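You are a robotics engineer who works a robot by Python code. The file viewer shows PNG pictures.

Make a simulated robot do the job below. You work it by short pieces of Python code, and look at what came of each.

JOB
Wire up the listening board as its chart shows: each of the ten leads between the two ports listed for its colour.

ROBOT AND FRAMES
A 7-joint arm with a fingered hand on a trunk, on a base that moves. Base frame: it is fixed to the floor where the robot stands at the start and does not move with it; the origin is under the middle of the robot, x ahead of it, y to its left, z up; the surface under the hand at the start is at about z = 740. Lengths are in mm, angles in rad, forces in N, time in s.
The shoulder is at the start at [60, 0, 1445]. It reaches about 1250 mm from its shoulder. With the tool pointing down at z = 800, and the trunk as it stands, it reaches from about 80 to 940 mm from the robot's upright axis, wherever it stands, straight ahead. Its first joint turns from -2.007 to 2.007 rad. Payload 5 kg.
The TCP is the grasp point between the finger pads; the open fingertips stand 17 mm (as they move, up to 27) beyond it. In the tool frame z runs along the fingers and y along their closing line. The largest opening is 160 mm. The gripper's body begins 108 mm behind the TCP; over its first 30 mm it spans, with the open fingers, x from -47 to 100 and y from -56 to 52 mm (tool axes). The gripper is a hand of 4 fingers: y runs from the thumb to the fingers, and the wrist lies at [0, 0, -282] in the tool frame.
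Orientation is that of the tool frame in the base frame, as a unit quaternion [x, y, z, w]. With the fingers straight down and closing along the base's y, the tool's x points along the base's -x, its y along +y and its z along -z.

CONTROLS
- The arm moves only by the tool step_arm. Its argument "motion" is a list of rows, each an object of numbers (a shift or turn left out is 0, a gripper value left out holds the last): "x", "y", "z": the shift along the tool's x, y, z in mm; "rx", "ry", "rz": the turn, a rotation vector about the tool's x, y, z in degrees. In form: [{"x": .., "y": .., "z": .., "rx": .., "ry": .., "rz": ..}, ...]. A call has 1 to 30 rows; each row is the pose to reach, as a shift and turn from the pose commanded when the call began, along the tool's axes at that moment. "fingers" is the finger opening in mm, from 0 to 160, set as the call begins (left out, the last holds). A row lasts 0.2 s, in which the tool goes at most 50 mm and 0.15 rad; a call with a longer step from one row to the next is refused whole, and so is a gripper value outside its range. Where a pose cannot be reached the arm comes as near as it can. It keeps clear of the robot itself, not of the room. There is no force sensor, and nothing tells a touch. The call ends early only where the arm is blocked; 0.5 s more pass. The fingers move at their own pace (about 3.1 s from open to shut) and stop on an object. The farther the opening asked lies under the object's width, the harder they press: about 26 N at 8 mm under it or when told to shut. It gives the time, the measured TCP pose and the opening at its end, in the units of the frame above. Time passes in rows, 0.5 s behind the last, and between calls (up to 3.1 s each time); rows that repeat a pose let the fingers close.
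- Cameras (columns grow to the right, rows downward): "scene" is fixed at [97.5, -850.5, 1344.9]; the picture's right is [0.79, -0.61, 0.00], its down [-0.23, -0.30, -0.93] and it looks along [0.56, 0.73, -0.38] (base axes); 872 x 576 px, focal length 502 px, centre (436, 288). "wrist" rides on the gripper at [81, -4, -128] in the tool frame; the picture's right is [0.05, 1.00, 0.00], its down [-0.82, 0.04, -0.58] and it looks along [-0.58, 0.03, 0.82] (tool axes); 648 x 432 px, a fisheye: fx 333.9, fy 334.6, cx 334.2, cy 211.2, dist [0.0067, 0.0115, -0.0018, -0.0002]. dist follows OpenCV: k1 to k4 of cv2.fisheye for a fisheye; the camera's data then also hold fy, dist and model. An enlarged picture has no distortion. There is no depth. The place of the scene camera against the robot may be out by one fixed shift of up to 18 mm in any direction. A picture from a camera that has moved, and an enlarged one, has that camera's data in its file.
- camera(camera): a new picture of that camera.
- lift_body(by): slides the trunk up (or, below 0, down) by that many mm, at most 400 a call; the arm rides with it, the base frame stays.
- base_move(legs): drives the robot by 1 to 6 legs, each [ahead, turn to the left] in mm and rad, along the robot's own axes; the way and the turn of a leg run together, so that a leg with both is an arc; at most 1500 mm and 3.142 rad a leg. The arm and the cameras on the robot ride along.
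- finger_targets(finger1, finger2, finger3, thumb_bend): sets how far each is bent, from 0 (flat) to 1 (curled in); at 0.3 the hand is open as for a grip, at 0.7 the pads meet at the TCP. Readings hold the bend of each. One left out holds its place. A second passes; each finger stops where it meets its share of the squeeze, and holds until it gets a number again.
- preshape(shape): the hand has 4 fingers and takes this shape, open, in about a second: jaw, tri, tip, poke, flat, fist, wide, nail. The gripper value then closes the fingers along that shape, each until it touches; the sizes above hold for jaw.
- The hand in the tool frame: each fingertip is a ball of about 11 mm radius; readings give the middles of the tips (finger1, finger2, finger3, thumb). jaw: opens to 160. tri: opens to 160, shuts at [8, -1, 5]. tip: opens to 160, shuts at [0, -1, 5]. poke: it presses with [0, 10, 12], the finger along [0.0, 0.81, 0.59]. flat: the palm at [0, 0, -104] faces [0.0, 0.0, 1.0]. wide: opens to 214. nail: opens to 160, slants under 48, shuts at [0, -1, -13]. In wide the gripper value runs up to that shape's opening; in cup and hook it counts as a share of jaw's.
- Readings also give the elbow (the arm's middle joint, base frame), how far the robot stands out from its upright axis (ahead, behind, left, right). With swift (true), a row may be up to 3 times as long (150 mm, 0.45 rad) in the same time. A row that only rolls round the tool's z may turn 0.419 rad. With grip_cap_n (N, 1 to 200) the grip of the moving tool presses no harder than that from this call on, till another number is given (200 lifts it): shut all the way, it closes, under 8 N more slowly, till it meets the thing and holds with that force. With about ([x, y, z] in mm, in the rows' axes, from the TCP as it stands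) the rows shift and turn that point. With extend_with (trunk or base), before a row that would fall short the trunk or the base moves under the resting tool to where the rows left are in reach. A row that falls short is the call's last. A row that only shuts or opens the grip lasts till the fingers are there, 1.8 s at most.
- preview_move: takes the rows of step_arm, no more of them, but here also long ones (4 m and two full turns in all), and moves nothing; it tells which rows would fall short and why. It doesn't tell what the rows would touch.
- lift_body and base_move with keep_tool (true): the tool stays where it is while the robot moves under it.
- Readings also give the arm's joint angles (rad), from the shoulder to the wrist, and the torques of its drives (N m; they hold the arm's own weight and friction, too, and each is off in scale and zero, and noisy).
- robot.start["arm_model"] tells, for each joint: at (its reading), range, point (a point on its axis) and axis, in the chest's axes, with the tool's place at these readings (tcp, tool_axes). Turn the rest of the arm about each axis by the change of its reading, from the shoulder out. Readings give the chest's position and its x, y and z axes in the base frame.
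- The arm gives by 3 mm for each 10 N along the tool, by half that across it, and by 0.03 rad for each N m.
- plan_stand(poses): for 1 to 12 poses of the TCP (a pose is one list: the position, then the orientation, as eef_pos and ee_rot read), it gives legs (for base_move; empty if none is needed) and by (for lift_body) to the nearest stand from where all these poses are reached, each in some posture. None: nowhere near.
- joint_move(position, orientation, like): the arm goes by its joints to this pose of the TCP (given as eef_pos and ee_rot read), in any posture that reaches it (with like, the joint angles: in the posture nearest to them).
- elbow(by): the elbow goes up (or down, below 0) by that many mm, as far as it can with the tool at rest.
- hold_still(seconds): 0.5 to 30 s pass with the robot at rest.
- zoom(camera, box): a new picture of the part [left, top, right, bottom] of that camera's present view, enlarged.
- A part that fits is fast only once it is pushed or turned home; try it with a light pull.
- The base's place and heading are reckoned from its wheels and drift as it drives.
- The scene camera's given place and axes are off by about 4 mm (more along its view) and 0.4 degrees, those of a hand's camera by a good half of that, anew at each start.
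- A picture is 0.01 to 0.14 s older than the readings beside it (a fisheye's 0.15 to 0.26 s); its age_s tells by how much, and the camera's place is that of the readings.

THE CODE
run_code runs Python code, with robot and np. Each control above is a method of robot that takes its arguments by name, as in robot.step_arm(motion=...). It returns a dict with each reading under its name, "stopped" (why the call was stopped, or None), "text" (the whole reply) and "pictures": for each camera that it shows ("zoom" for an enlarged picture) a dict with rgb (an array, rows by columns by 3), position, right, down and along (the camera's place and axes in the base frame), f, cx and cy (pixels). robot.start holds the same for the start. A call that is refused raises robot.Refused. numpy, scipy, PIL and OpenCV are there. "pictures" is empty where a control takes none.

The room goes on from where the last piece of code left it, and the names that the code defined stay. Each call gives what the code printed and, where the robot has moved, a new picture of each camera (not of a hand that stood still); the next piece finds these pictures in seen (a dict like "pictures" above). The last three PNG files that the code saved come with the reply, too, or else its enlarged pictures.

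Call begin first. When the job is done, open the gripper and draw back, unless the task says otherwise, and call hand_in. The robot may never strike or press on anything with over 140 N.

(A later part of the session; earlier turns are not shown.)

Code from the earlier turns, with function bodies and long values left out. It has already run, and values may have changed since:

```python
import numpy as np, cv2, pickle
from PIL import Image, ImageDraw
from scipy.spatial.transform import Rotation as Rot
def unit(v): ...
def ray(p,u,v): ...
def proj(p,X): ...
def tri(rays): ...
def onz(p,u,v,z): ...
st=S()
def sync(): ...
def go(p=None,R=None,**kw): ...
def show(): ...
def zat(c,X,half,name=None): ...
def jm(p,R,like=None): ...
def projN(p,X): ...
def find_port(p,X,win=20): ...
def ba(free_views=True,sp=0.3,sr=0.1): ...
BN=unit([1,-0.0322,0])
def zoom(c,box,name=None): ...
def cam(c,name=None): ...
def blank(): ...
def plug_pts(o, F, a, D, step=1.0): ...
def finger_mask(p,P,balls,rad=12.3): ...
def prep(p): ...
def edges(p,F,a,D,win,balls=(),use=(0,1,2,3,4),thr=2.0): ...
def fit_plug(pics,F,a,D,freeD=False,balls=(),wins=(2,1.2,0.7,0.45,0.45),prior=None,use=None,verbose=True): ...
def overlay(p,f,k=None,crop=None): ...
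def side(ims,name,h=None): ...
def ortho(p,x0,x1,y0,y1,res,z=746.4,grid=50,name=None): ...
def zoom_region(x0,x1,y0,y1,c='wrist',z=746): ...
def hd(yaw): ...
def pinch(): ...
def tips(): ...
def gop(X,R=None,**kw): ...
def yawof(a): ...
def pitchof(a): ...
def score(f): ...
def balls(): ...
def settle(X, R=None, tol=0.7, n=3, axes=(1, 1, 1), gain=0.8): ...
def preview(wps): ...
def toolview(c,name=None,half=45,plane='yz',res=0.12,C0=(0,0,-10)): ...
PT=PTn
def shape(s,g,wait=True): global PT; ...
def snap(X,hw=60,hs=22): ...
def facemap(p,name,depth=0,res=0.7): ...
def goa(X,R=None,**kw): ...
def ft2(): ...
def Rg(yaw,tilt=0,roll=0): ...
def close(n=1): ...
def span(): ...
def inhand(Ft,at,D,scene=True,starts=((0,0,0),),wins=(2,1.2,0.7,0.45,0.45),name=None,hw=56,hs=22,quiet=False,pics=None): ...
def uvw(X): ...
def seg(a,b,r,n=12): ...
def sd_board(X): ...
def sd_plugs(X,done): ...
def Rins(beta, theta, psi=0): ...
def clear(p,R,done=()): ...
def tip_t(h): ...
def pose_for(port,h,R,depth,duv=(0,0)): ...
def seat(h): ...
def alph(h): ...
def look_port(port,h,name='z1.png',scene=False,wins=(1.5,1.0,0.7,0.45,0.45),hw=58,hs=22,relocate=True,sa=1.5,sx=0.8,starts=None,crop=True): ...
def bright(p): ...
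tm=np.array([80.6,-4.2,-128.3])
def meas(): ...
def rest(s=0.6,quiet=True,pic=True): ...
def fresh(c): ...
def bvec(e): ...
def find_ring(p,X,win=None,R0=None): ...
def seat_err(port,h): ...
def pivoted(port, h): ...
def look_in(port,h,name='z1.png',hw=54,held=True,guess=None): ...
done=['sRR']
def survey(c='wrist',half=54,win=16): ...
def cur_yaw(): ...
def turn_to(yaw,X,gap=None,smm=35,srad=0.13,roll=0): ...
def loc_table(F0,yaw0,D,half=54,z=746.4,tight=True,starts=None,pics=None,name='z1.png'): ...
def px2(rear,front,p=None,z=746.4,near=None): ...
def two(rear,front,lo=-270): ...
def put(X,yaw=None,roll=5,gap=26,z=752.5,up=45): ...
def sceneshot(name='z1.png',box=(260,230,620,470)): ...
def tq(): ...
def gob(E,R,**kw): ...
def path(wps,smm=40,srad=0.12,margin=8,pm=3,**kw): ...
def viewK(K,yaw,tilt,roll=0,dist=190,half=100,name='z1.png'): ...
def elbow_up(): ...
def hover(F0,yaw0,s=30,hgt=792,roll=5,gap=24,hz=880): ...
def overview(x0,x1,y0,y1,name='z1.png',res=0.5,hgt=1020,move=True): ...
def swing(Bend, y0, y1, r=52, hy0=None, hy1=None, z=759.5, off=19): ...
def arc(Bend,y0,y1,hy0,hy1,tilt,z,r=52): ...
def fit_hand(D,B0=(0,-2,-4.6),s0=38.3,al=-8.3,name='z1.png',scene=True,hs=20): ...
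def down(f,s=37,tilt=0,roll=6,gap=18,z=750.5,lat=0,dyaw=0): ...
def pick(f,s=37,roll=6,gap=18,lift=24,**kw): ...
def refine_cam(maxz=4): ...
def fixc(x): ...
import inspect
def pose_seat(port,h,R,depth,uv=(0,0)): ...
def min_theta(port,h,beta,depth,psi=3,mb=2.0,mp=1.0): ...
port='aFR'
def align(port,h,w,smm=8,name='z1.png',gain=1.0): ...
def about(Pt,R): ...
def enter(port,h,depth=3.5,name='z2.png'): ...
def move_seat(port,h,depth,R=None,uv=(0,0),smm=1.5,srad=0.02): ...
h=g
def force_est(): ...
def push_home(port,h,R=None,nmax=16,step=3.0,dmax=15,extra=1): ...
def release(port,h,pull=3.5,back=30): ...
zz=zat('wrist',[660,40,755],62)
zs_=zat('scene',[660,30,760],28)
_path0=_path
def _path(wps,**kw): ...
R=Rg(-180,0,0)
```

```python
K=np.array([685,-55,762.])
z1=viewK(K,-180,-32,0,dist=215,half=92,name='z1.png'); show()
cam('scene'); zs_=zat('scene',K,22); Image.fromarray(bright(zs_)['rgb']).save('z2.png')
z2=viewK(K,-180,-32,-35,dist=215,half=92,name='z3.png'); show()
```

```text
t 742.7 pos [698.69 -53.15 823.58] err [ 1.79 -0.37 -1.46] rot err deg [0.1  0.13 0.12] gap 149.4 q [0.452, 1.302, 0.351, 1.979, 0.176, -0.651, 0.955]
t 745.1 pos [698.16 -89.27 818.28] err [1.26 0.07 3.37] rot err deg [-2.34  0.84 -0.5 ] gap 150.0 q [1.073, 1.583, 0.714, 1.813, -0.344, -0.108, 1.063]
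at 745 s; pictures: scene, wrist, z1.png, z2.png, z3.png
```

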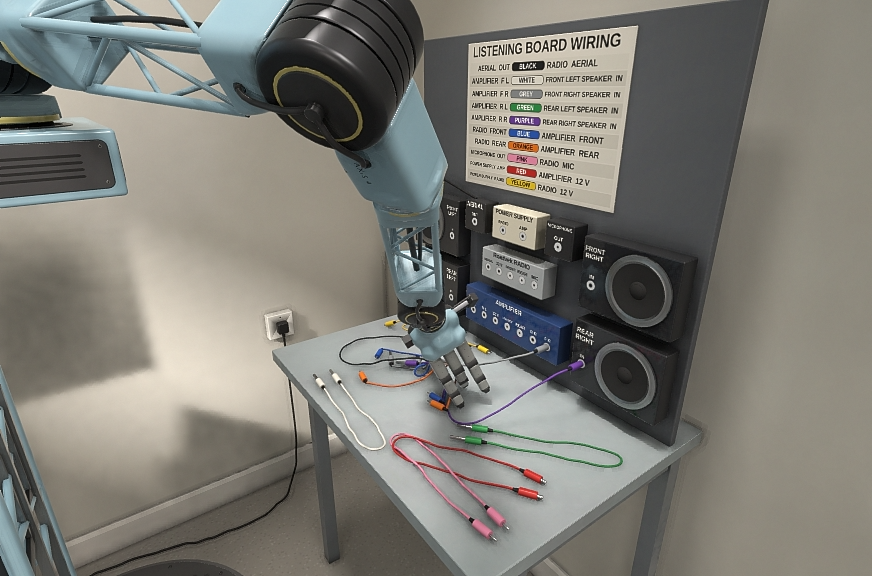

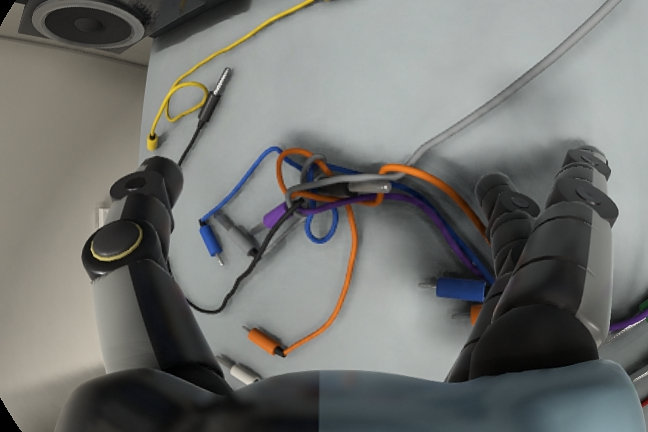

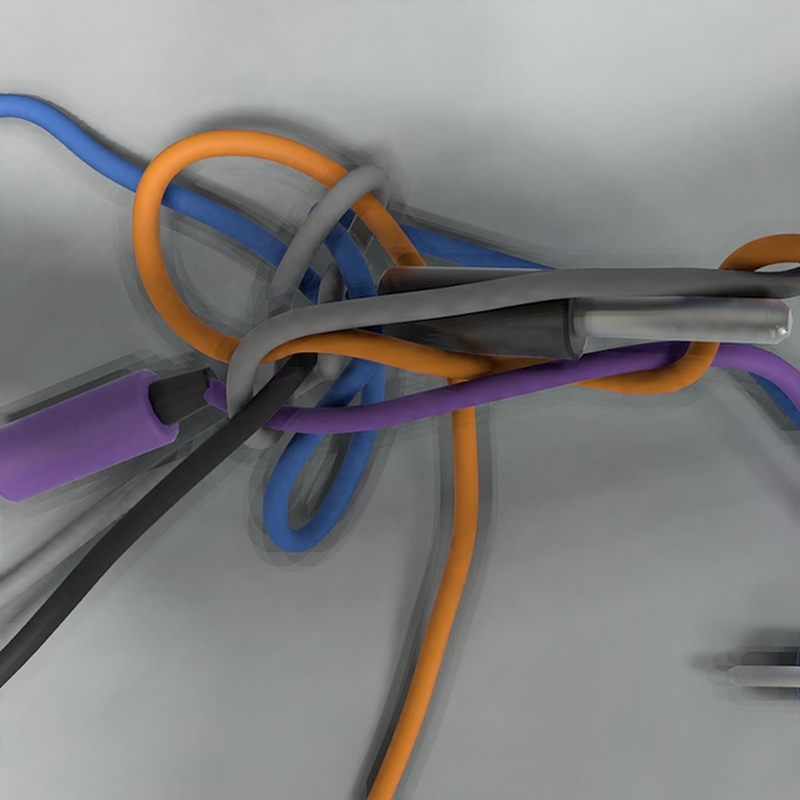

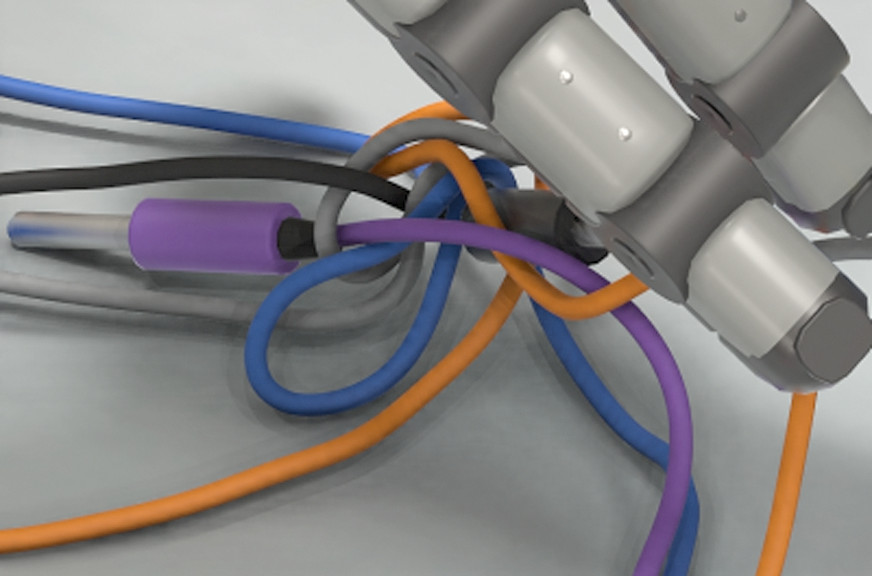

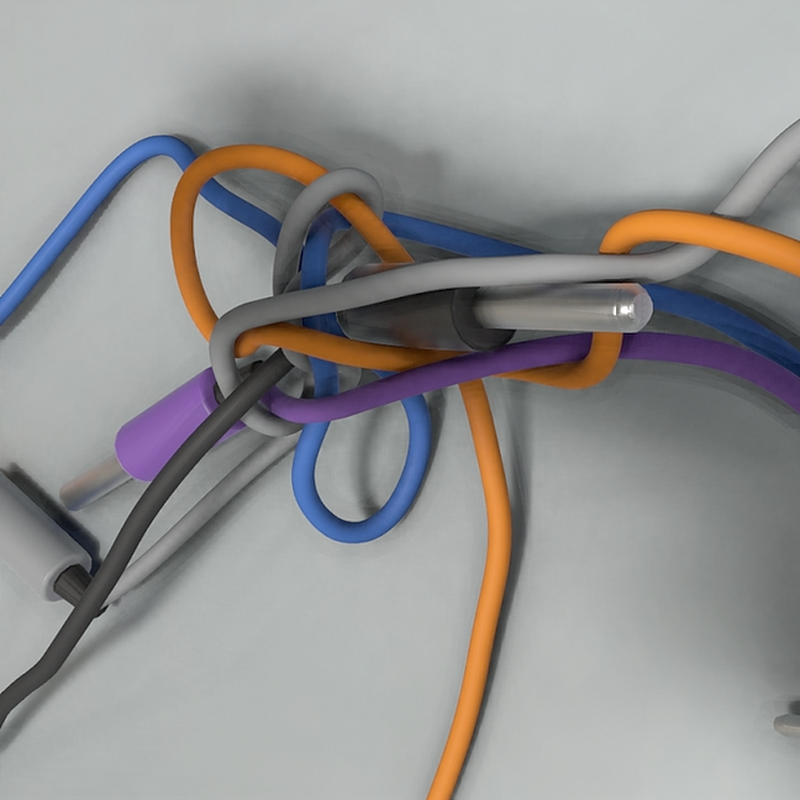

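```python
print(tips())
go(st.p+[-20,0,90],quiet=True)
def viewK(K,yaw,tilt,roll=0,dist=260,half=66,name='z1.png',size=800):
    R=Rg(yaw,tilt,roll); cdir=R@unit([-0.58,0.03,0.82]); c=K-cdir*dist; p=c-R@tm
    T=p+np.array([[30,122,-13],[-30,122,-13],[0,90,6],[0,-90,4],[30,91,6],[-30,91,6]])@R.T
    if T[:,2].min()<785: raise RuntimeError('tips low %s'%T[:,2])
    if abs(yaw-cur_yaw())>30:
        go(st.p+[min(0,640-st.p[0]),0,max(0,900-st.p[2])],quiet=True); turn_to(yaw,[min(p[0],640),p[1],900])
    path([(p,R)],fingers=150,quiet=True); rest(0.7); z=zat('wrist',K,half); im=bright(z)['rgb']
    if name: Image.fromarray(im).resize((size,size),Image.LANCZOS).save(name)
    return z
K=np.array([688,-48,762.])
V={}
V[0]=viewK(K,-180,-5,name='z1.png'); V[1]=viewK(K,-90,5,name='z2.png'); V[2]=viewK(K,0,12,name='z3.png'); show()
```

```text
[[ 715.45 -206.04  775.15]
 [ 701.51 -158.66  767.05]
 [ 664.27 -186.98  748.17]
 [ 700.91  -13.35  862.65]]
t 761.3 pos [602.47 -52.31 828.72] err [-0.14 -0.75 -0.87] rot err deg [ 0.13 -0.03 -0.03] gap 150.0 q [0.56, 1.262, 0.466, 2.051, -2.313, 0.482, 0.316]
at 761 s; pictures: scene, wrist, z1.png, z2.png, z3.png
```

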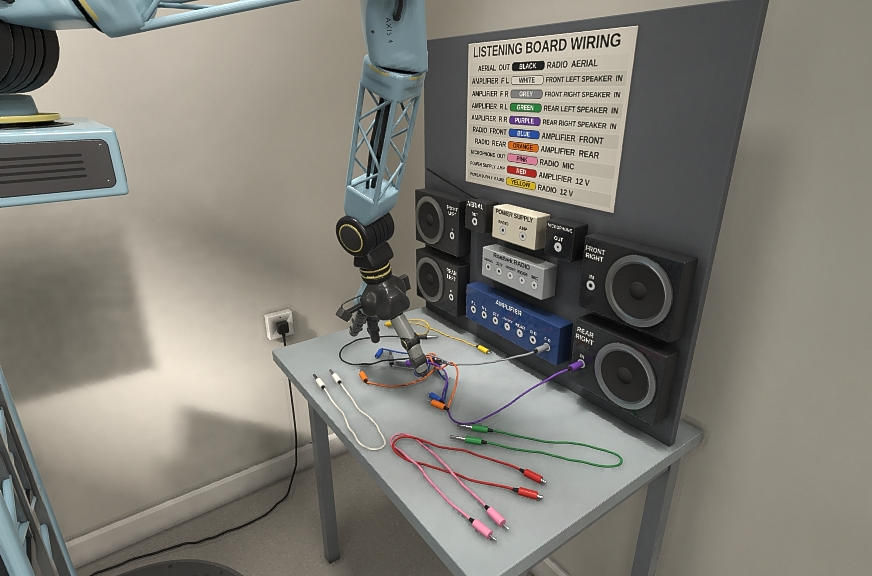

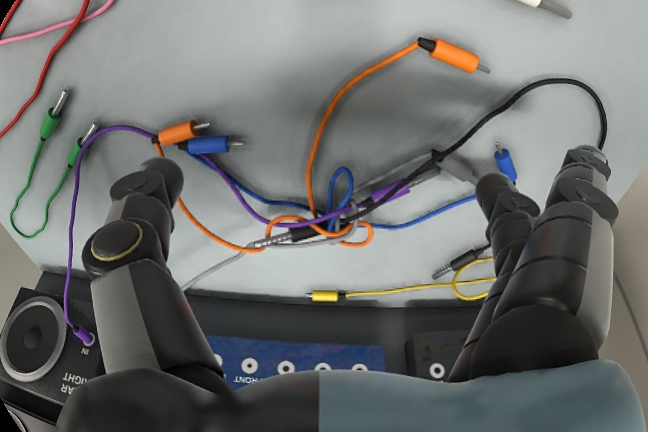

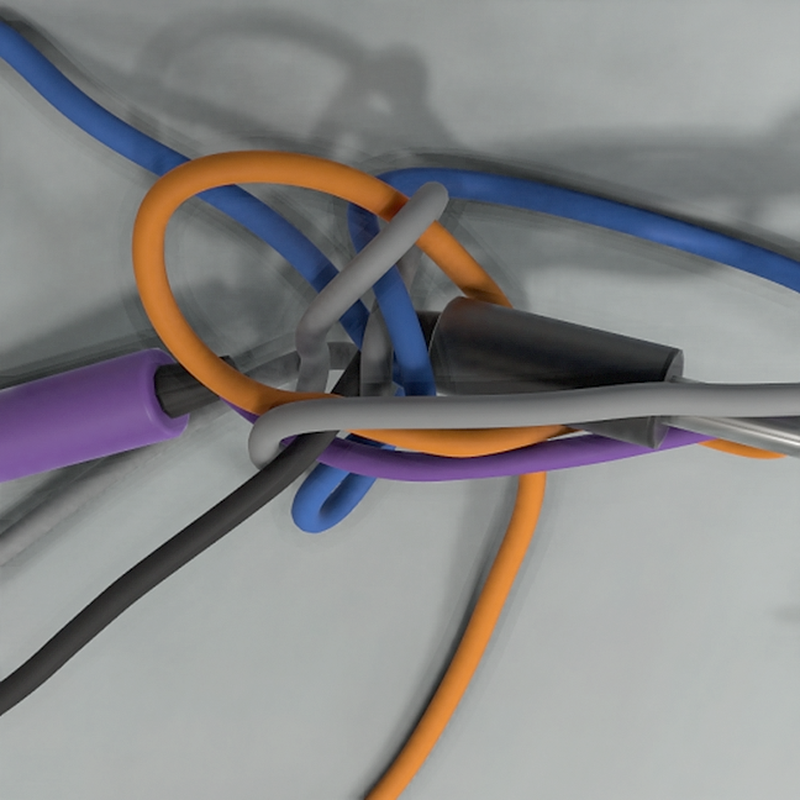

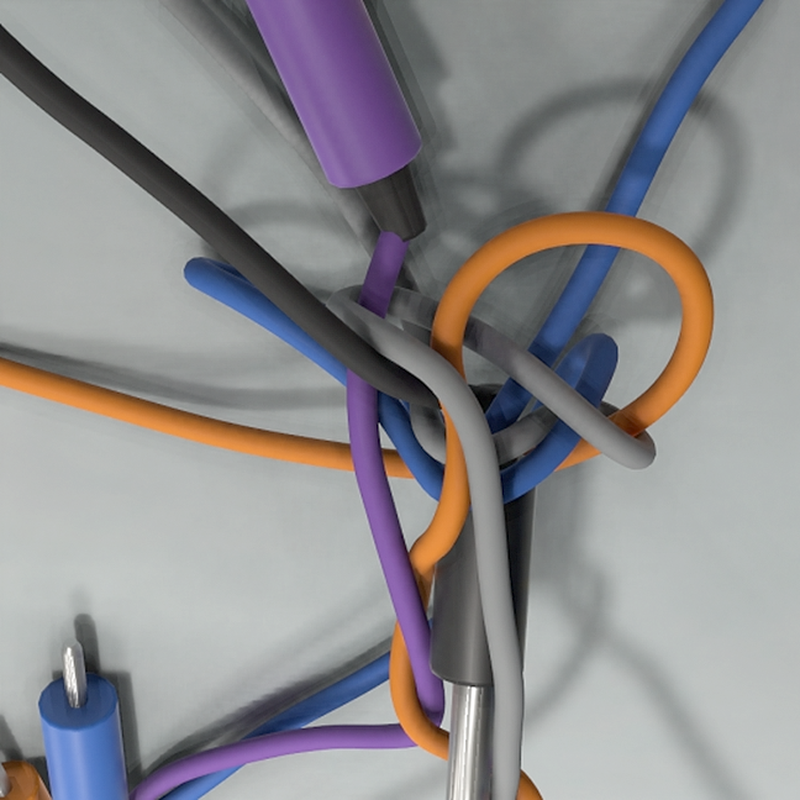

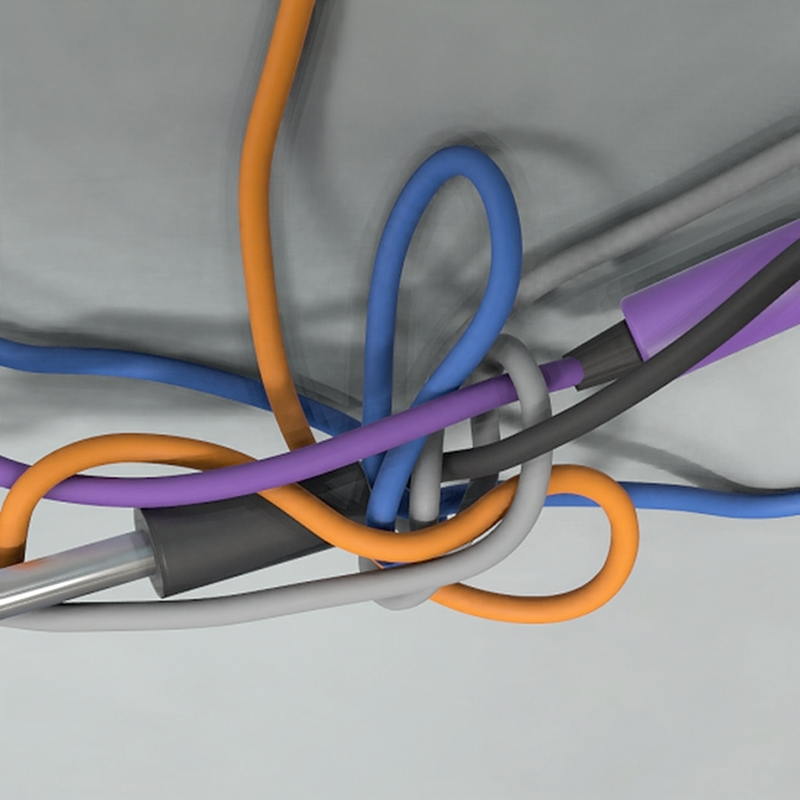

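```python
def cmask(p,col):
    hsv=cv2.cvtColor(cv2.GaussianBlur(p['rgb'],(0,0),0.8),cv2.COLOR_RGB2HSV); H,Sa,Vv=[hsv[...,i].astype(int) for i in range(3)]
    if col=='orange': return (H>=8)&(H<=19)&(Sa>130)&(Vv>60)
    if col=='blue': return (H>=103)&(H<=118)&(Sa>120)&(Vv>40)
    if col=='purple': return (H>=128)&(H<=148)&(Sa>90)&(Vv>35)
    if col=='yellow': return (H>=20)&(H<=32)&(Sa>120)&(Vv>70)
    if col=='green': return (H>=55)&(H<=80)&(Sa>110)&(Vv>40)
    if col=='red': return ((H<=5)|(H>=175))&(Sa>140)&(Vv>50)
    if col=='pink': return (H>=155)&(H<=172)&(Sa>60)&(Vv>90)
    if col=='black': return (Vv<62)&(Sa<90)
    if col=='white': return (Vv>190)&(Sa<50)
def depth_along(pa,px,pb,col,z0=741,z1=900):
    m=cmask(pb,col); H,W=m.shape; out=[]
    for u,v in px:
        zs_=np.arange(z0,z1,0.5); o=pa['position']; d=ray(pa,u,v); X=o+np.outer((zs_-o[2])/d[2],d); uv=projN(pb,X)
        ok=(uv[:,0]>0)&(uv[:,0]<W-1)&(uv[:,1]>0)&(uv[:,1]<H-1); hit=np.zeros(len(X),bool); hit[ok]=m[uv[ok,1].astype(int),uv[ok,0].astype(int)]
        e=np.flatnonzero(np.diff(np.r_[0,hit,0])); out.append([np.round(X[(a+b-1)//2],1) for a,b in zip(e[::2],e[1::2])])
    return out
def carve(pics,col,x0,x1,y0,y1,z0=742,z1=860,step=1.5,need=None):
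    g=np.stack(np.meshgrid(np.arange(x0,x1,step),np.arange(y0,y1,step),np.arange(z0,z1,step),indexing='ij'),-1).reshape(-1,3); cnt=np.zeros(len(g),int); need=need or len(pics)
    idx=np.arange(len(g))
    for k,p in enumerate(pics):
        m=cv2.dilate(cmask(p,col).astype(np.uint8),np.ones((3,3),np.uint8))>0; H,W=m.shape; uv=projN(p,g[idx])
        ok=(uv[:,0]>0)&(uv[:,0]<W-1)&(uv[:,1]>0)&(uv[:,1]<H-1); hit=np.zeros(len(idx),bool); hit[ok]=m[uv[ok,1].astype(int),uv[ok,0].astype(int)]
        cnt[idx]+=hit; idx=idx[cnt[idx]+(len(pics)-1-k)>=need]
    return g[idx]
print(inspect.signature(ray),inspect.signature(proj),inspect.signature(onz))
K2_=np.array([665,-150,765.])
A=viewK(K2_,0,25,half=110,name='z1.png'); cam('scene'); Bs=zat('scene',K2_,42); Image.fromarray(bright(Bs)['rgb']).save('z2.png'); show()
```

```text
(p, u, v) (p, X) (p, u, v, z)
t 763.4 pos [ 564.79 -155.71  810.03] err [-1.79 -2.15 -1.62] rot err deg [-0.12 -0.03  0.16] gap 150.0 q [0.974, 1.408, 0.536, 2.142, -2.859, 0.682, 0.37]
at 763 s; pictures: scene, wrist, z1.png, z2.png
```

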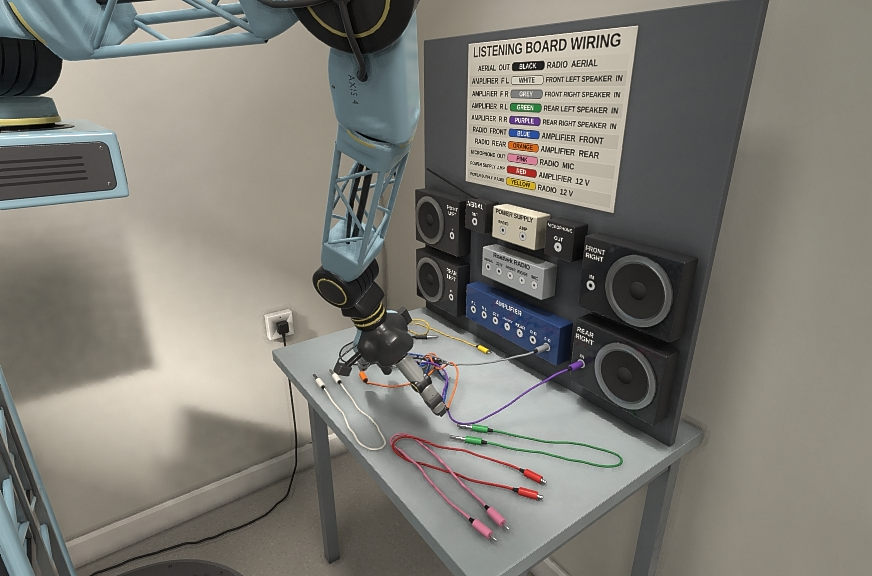

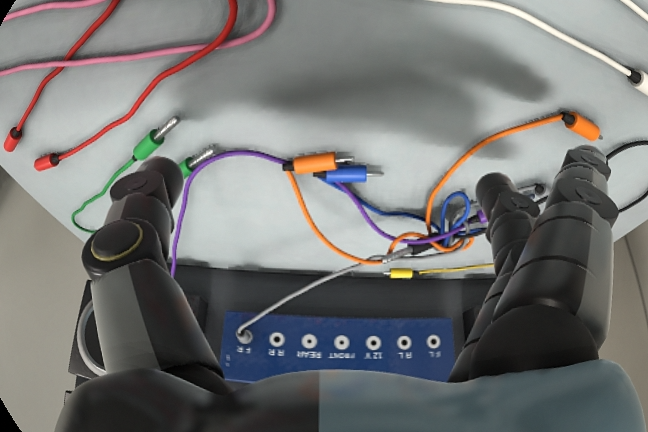

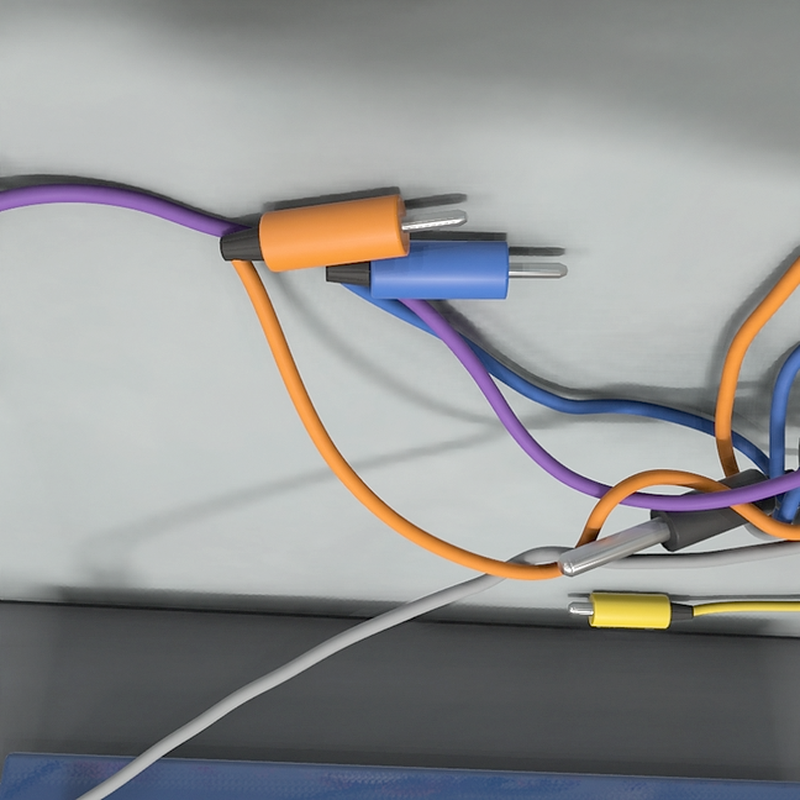

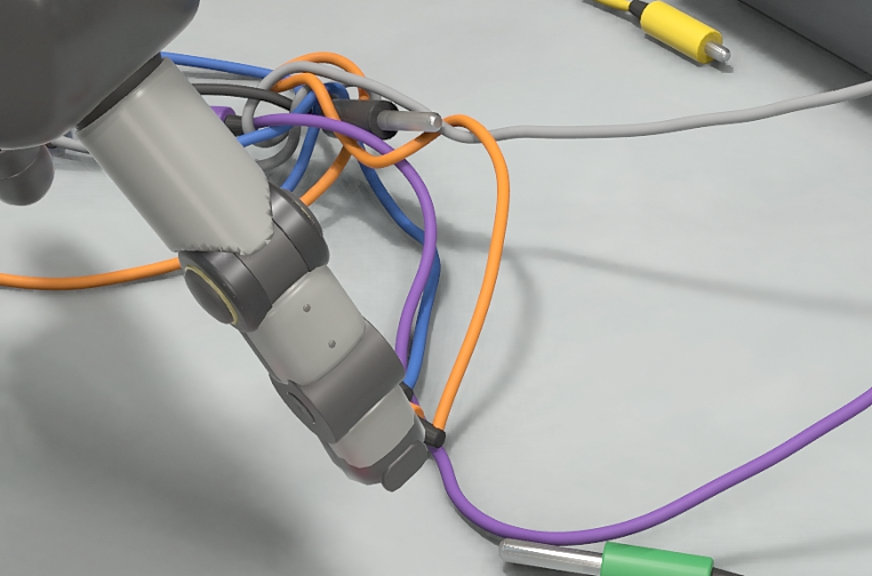

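```python
k=648/800
for r in depth_along(A,[(u*k,v*k) for u,v in [(245,268),(275,335),(300,400),(345,475),(400,530),(470,565),(530,573)]],Bs,'orange'): print(r)
print('purple'); 
for r in depth_along(A,[(u*k,v*k) for u,v in [(440,330),(480,375),(520,430),(570,480),(660,505)]],Bs,'purple'): print(r)
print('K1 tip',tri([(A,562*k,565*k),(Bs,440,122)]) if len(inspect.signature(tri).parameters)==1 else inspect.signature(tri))
go(st.p+[30,0,90],quiet=True); gop([640,-150,900],Rg(-20,0,0),quiet=True); elbow_up(); show()
```

```text
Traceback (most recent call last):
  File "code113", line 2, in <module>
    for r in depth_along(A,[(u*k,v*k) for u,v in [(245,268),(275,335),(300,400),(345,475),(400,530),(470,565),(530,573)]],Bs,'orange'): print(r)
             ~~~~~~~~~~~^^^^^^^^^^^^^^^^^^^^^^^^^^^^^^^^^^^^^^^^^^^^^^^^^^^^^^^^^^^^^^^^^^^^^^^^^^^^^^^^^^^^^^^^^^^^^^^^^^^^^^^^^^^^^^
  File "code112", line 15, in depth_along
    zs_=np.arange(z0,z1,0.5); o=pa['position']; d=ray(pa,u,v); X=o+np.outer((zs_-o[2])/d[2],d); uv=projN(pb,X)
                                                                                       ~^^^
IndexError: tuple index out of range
at 763 s; pictures: none, as the robot has not moved
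```

```python
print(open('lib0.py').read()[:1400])
def depth_along(pa,px,pb,col,z0=741,z1=900):
    m=cmask(pb,col); H,W=m.shape; out=[]
    for u,v in px:
        zs_=np.arange(z0,z1,0.5); o,d=ray(pa,u,v); X=o+np.outer((zs_-o[2])/d[2],d); uv=projN(pb,X)
        ok=(uv[:,0]>0)&(uv[:,0]<W-1)&(uv[:,1]>0)&(uv[:,1]<H-1); hit=np.zeros(len(X),bool); hit[ok]=m[uv[ok,1].astype(int),uv[ok,0].astype(int)]
        e=np.flatnonzero(np.diff(np.r_[0,hit,0])); out.append([np.round(X[(a+b-1)//2],1).tolist() for a,b in zip(e[::2],e[1::2])])
    return out
k=648/800
for r in depth_along(A,[(u*k,v*k) for u,v in [(245,268),(275,335),(300,400),(345,475),(400,530),(470,565),(530,573)]],Bs,'orange'): print(r)
print('purple'); 
for r in depth_along(A,[(u*k,v*k) for u,v in [(440,330),(480,375),(520,430),(570,480),(660,505)]],Bs,'purple'): print(r)
go(st.p+[30,0,90],quiet=True); gop([640,-150,900],Rg(-20,0,0),quiet=True); elbow_up(); show()
```

```text
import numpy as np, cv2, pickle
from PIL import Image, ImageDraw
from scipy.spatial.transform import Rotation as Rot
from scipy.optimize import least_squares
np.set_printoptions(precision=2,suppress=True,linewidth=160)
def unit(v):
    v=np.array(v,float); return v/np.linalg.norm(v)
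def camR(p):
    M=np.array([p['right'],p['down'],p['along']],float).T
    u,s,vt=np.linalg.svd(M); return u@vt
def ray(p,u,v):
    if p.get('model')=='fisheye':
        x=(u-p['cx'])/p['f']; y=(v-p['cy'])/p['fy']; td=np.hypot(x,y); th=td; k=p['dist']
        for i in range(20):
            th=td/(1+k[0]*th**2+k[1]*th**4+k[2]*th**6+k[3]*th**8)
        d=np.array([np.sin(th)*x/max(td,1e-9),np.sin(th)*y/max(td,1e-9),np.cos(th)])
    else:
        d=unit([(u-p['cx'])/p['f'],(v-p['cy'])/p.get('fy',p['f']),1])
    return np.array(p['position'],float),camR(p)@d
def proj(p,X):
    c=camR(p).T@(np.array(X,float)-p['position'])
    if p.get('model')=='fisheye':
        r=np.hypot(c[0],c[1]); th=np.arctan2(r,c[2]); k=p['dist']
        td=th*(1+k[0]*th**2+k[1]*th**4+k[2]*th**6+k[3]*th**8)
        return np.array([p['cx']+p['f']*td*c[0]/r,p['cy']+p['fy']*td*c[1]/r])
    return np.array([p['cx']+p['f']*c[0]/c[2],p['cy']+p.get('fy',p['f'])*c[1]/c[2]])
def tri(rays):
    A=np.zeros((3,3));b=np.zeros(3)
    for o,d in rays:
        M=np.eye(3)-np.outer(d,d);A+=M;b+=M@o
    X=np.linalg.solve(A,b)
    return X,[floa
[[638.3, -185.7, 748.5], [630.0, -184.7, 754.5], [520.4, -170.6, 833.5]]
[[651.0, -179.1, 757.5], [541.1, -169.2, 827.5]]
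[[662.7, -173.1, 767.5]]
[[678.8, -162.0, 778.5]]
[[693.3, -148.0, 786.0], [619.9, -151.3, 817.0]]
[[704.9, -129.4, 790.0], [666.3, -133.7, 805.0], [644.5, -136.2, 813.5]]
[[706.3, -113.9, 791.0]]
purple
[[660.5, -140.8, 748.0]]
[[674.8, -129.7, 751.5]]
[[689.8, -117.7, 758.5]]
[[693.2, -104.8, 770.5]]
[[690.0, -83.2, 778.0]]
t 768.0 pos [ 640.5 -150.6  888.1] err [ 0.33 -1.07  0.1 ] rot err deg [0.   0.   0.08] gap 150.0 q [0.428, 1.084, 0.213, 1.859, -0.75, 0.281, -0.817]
at 768 s; pictures: scene, wrist
```

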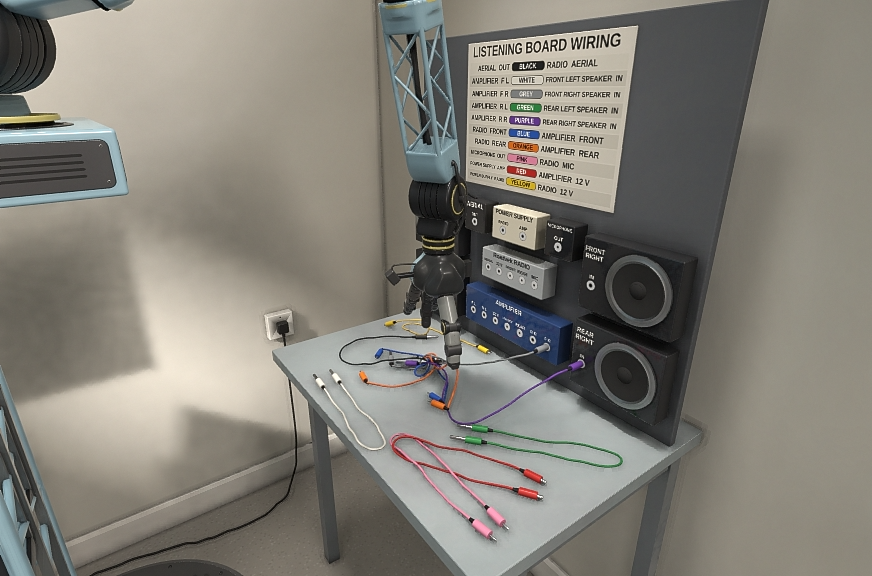

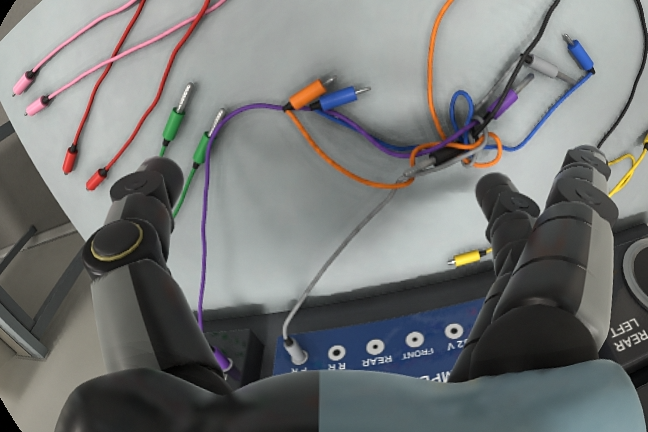

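```python
shape('nail',30)
R=Rg(33,0,8); X=np.array([672,-167,767.])
print((X-R@PT+np.array([[30,122,-13],[-30,122,-13],[0,58,-50],[0,-62,-52]])@R.T))
gop(X+[0,0,70],R,quiet=True); gop(X+[0,0,22],R,smm=15,quiet=True); gop(X,R,smm=7,quiet=True); rest(); print(pinch(),st.last['finger_gap'])
w=zat('wrist',X,80); cam('scene'); s=zat('scene',X,35); side([bright(w)['rgb'],bright(s)['rgb']],'z1.png',h=500); show()
```

```text
[[ 580.85  -81.72  785.04]
 [ 631.17  -49.04  785.04]
 [ 643.33 -122.85  812.77]
 [ 708.2  -222.75  798.05]]
[ 671.03 -167.07  765.56] 30.4
t 776.1 pos [ 669.82 -165.25  753.75] err [-1.   -0.06 -1.44] rot err deg [ 0.05  0.14 -0.02] gap 30.4 q [0.682, 1.468, 0.513, 1.503, -0.981, 0.557, -1.798]
at 776 s; pictures: scene, wrist, z1.png
```

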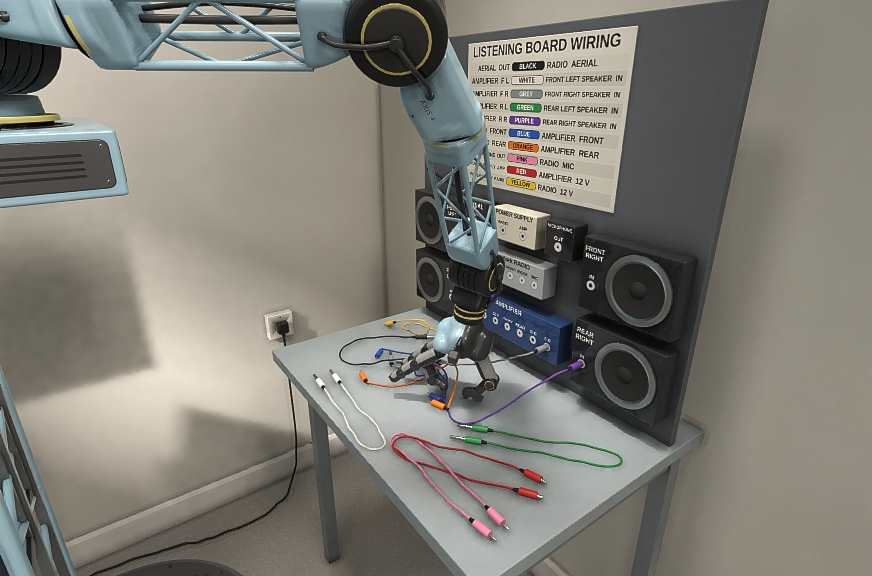

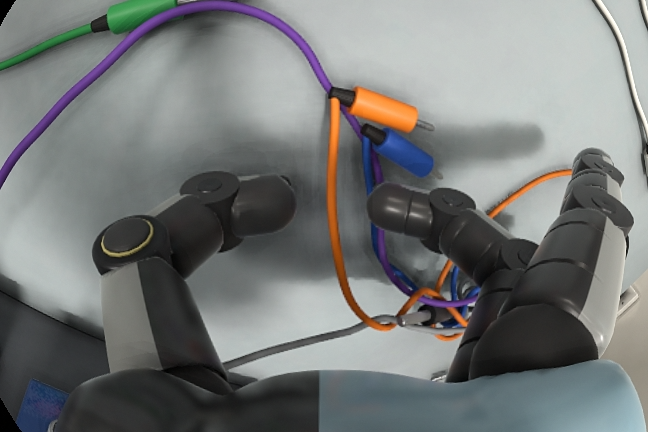

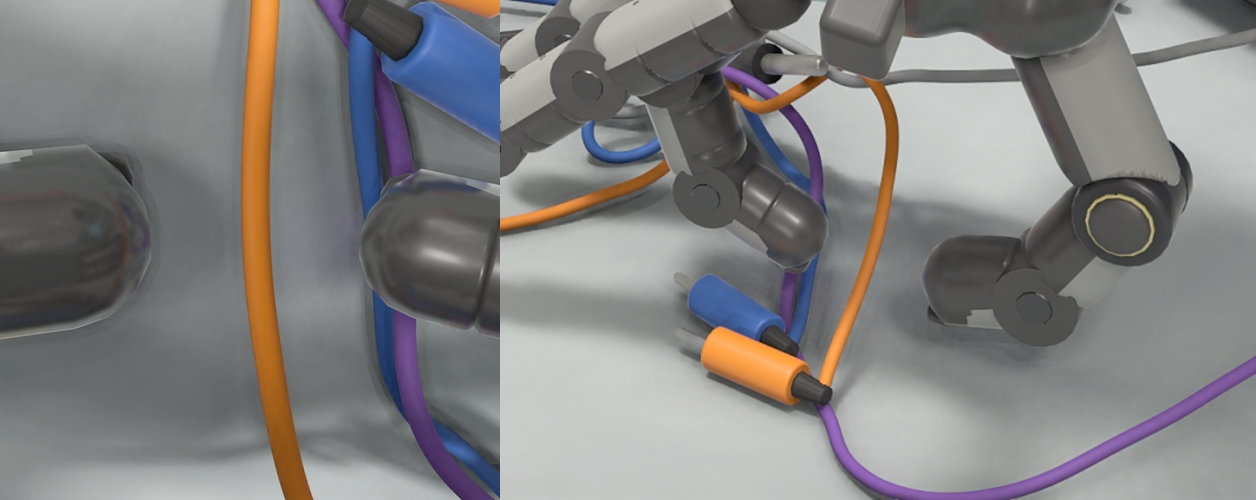

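```python
close(2); rest()
X1=np.array([706,-114,791.])
path([(np.array(x)-R@PT,R) for x in [(672,-166,790),(680,-160,820),(695,-150,848)]],smm=8,quiet=True); rest()
cam('scene'); s=zat('scene',[690,-130,800],48,'z1.png'); print(span())
```

```text
closed gap 0.0 span 17.1 [ -0.1   5.7 -12.5] [ -0.4 -11.4 -13.7]
17.1
at 784 s; pictures: scene, wrist, z1.png
```

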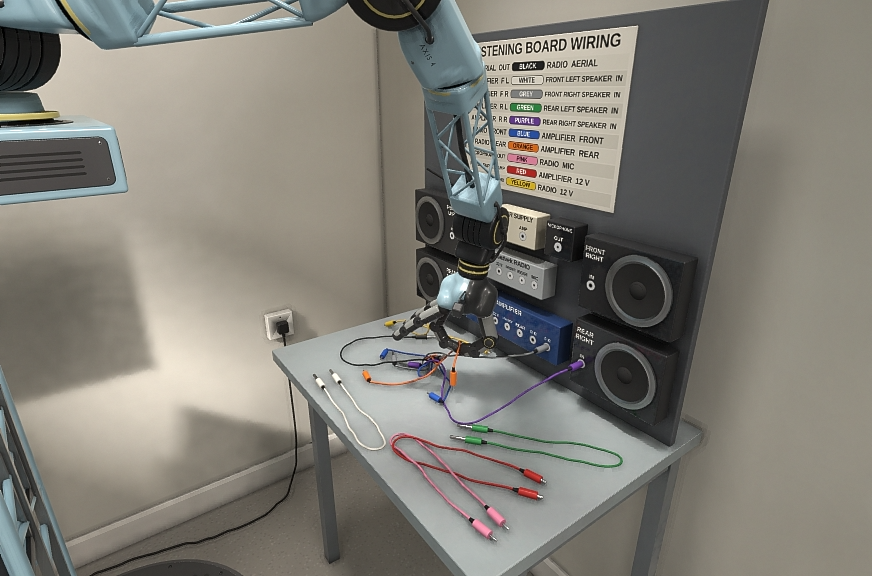

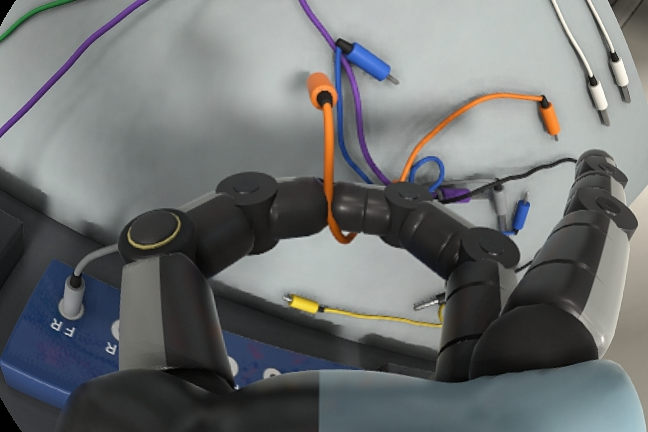

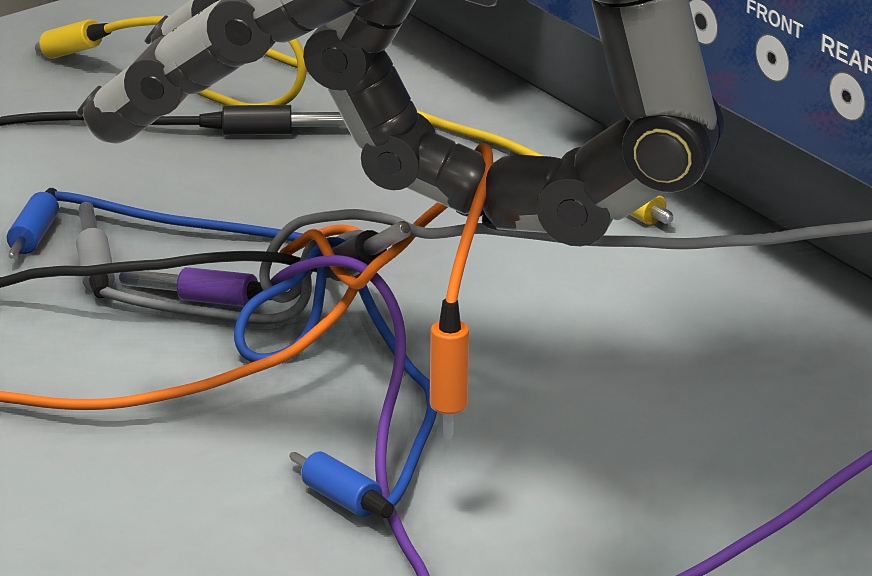

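```python
R=Rg(20,0,8)
path([(np.array(x)-R@PT,R) for x in [(708,-142,872),(735,-128,872),(760,-115,862)]],smm=8,quiet=True); rest()
cam('scene'); s=zat('scene',[725,-110,800],48,'z1.png'); print(span()); tq()
```

```text
17.1
[-1.27, -46.32, 11.89, -5.11, 0.14, 0.0, -0.17] defl [-1.02 -0.66 -2.46] span 17.1
at 787 s; pictures: scene, wrist, z1.png
```

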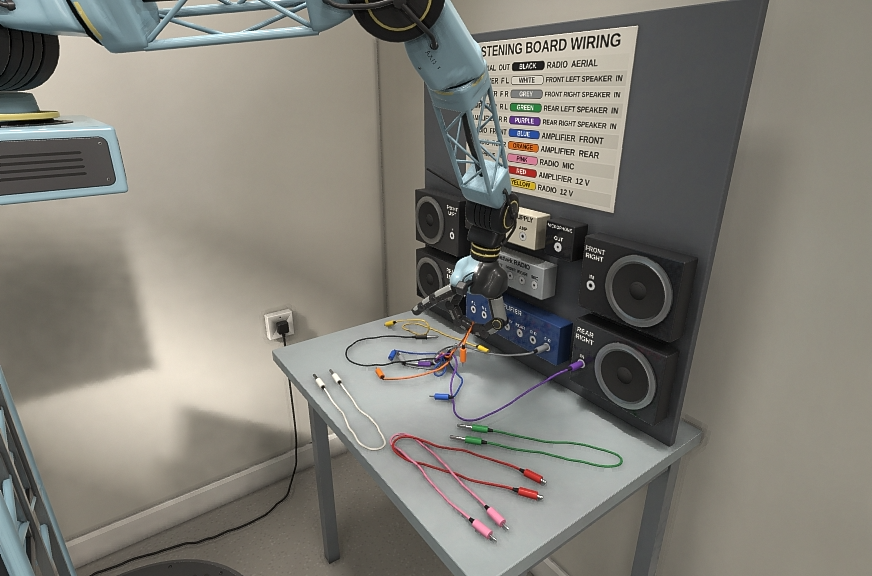

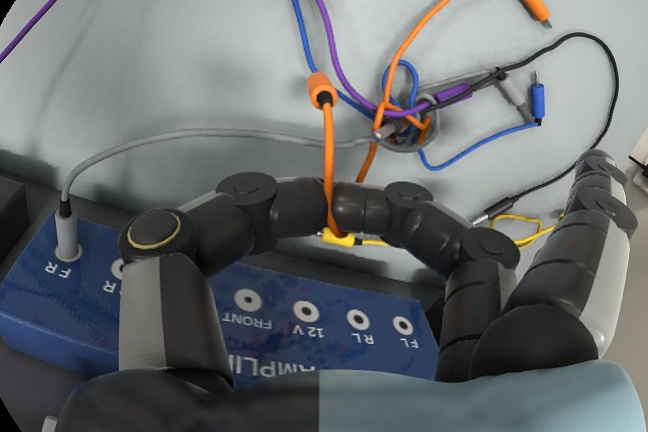

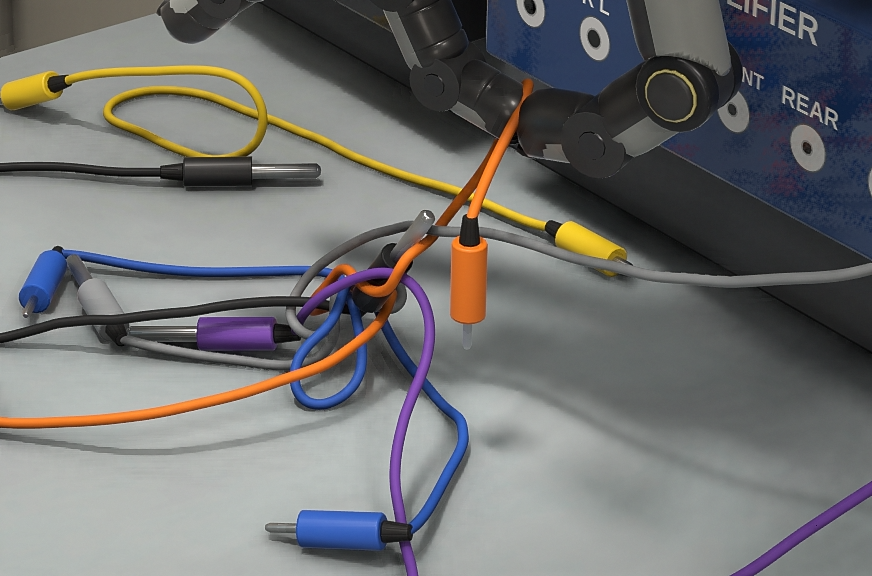

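```python
w=cam('wrist'); s=cam('scene')
zw=zoom('wrist',[340,40,480,180]); o,d=ray(w,410,112)
zs_=zat('scene',[715,-60,785],26)
Image.fromarray(bright(zw)['rgb']).resize((800,800),Image.LANCZOS).save('z1.png'); Image.fromarray(bright(zs_)['rgb']).save('z2.png')
```

```text
at 787 s; pictures: z1.png, z2.png
```

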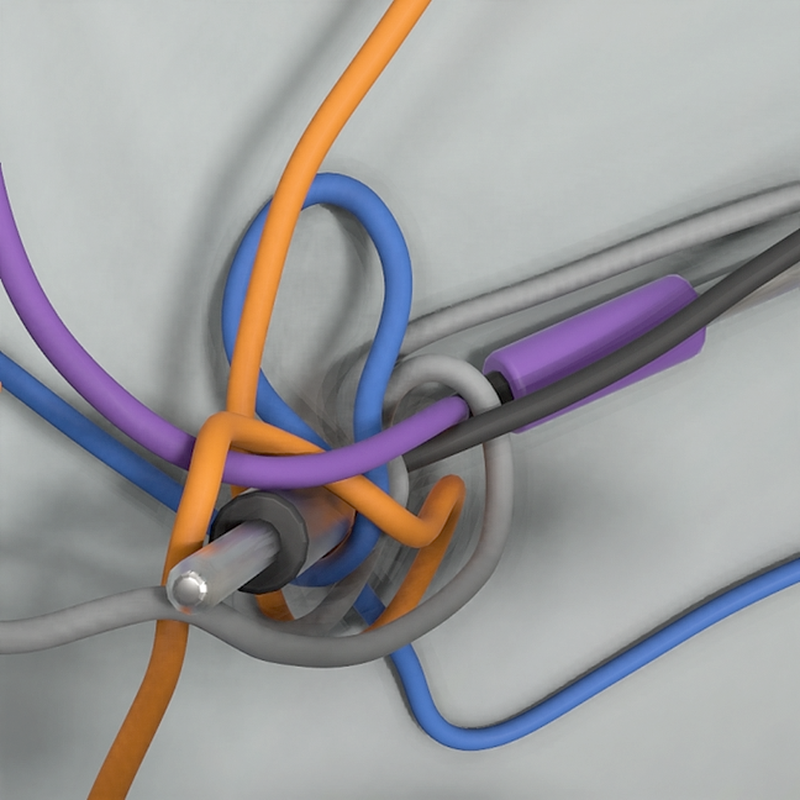

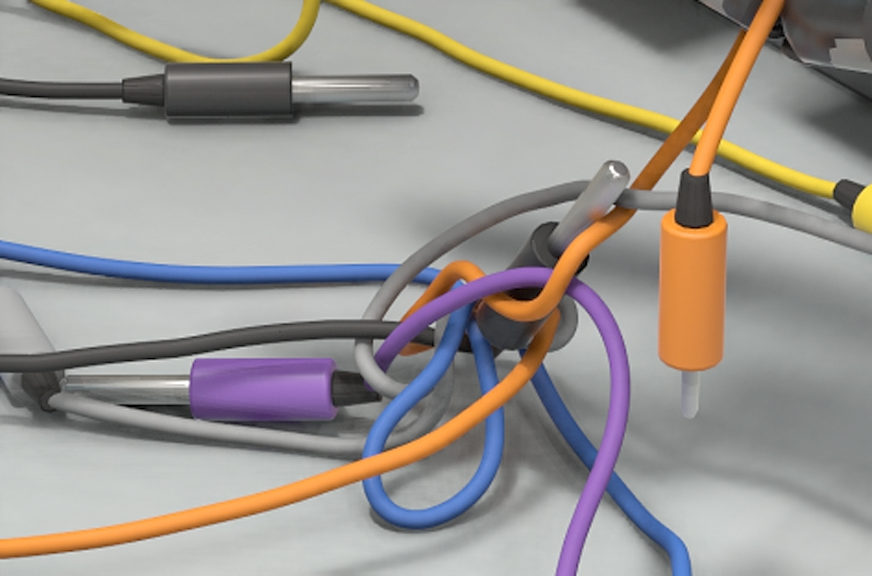

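```python
gop([715,-100,874],Rg(20,0,0),smm=10,quiet=True)
turn_to(-60,[703,-95,876],srad=0.09); rest(); s1=zoom('scene',[380,290,510,400])
turn_to(-150,[708,-92,876],srad=0.09); rest(); s2=zoom('scene',[380,290,510,400]); side([s1['rgb'],s2['rgb']],'z1.png'); show()
```

```text
t 797.4 pos [706.61 -93.22 863.07] err [-1.64 -0.78 -0.93] rot err deg [0.15 0.07 0.35] gap 125.8 q [0.08, 1.152, -0.08, 1.682, 0.25, 0.318, 0.689]
at 797 s; pictures: scene, wrist, z1.png
```

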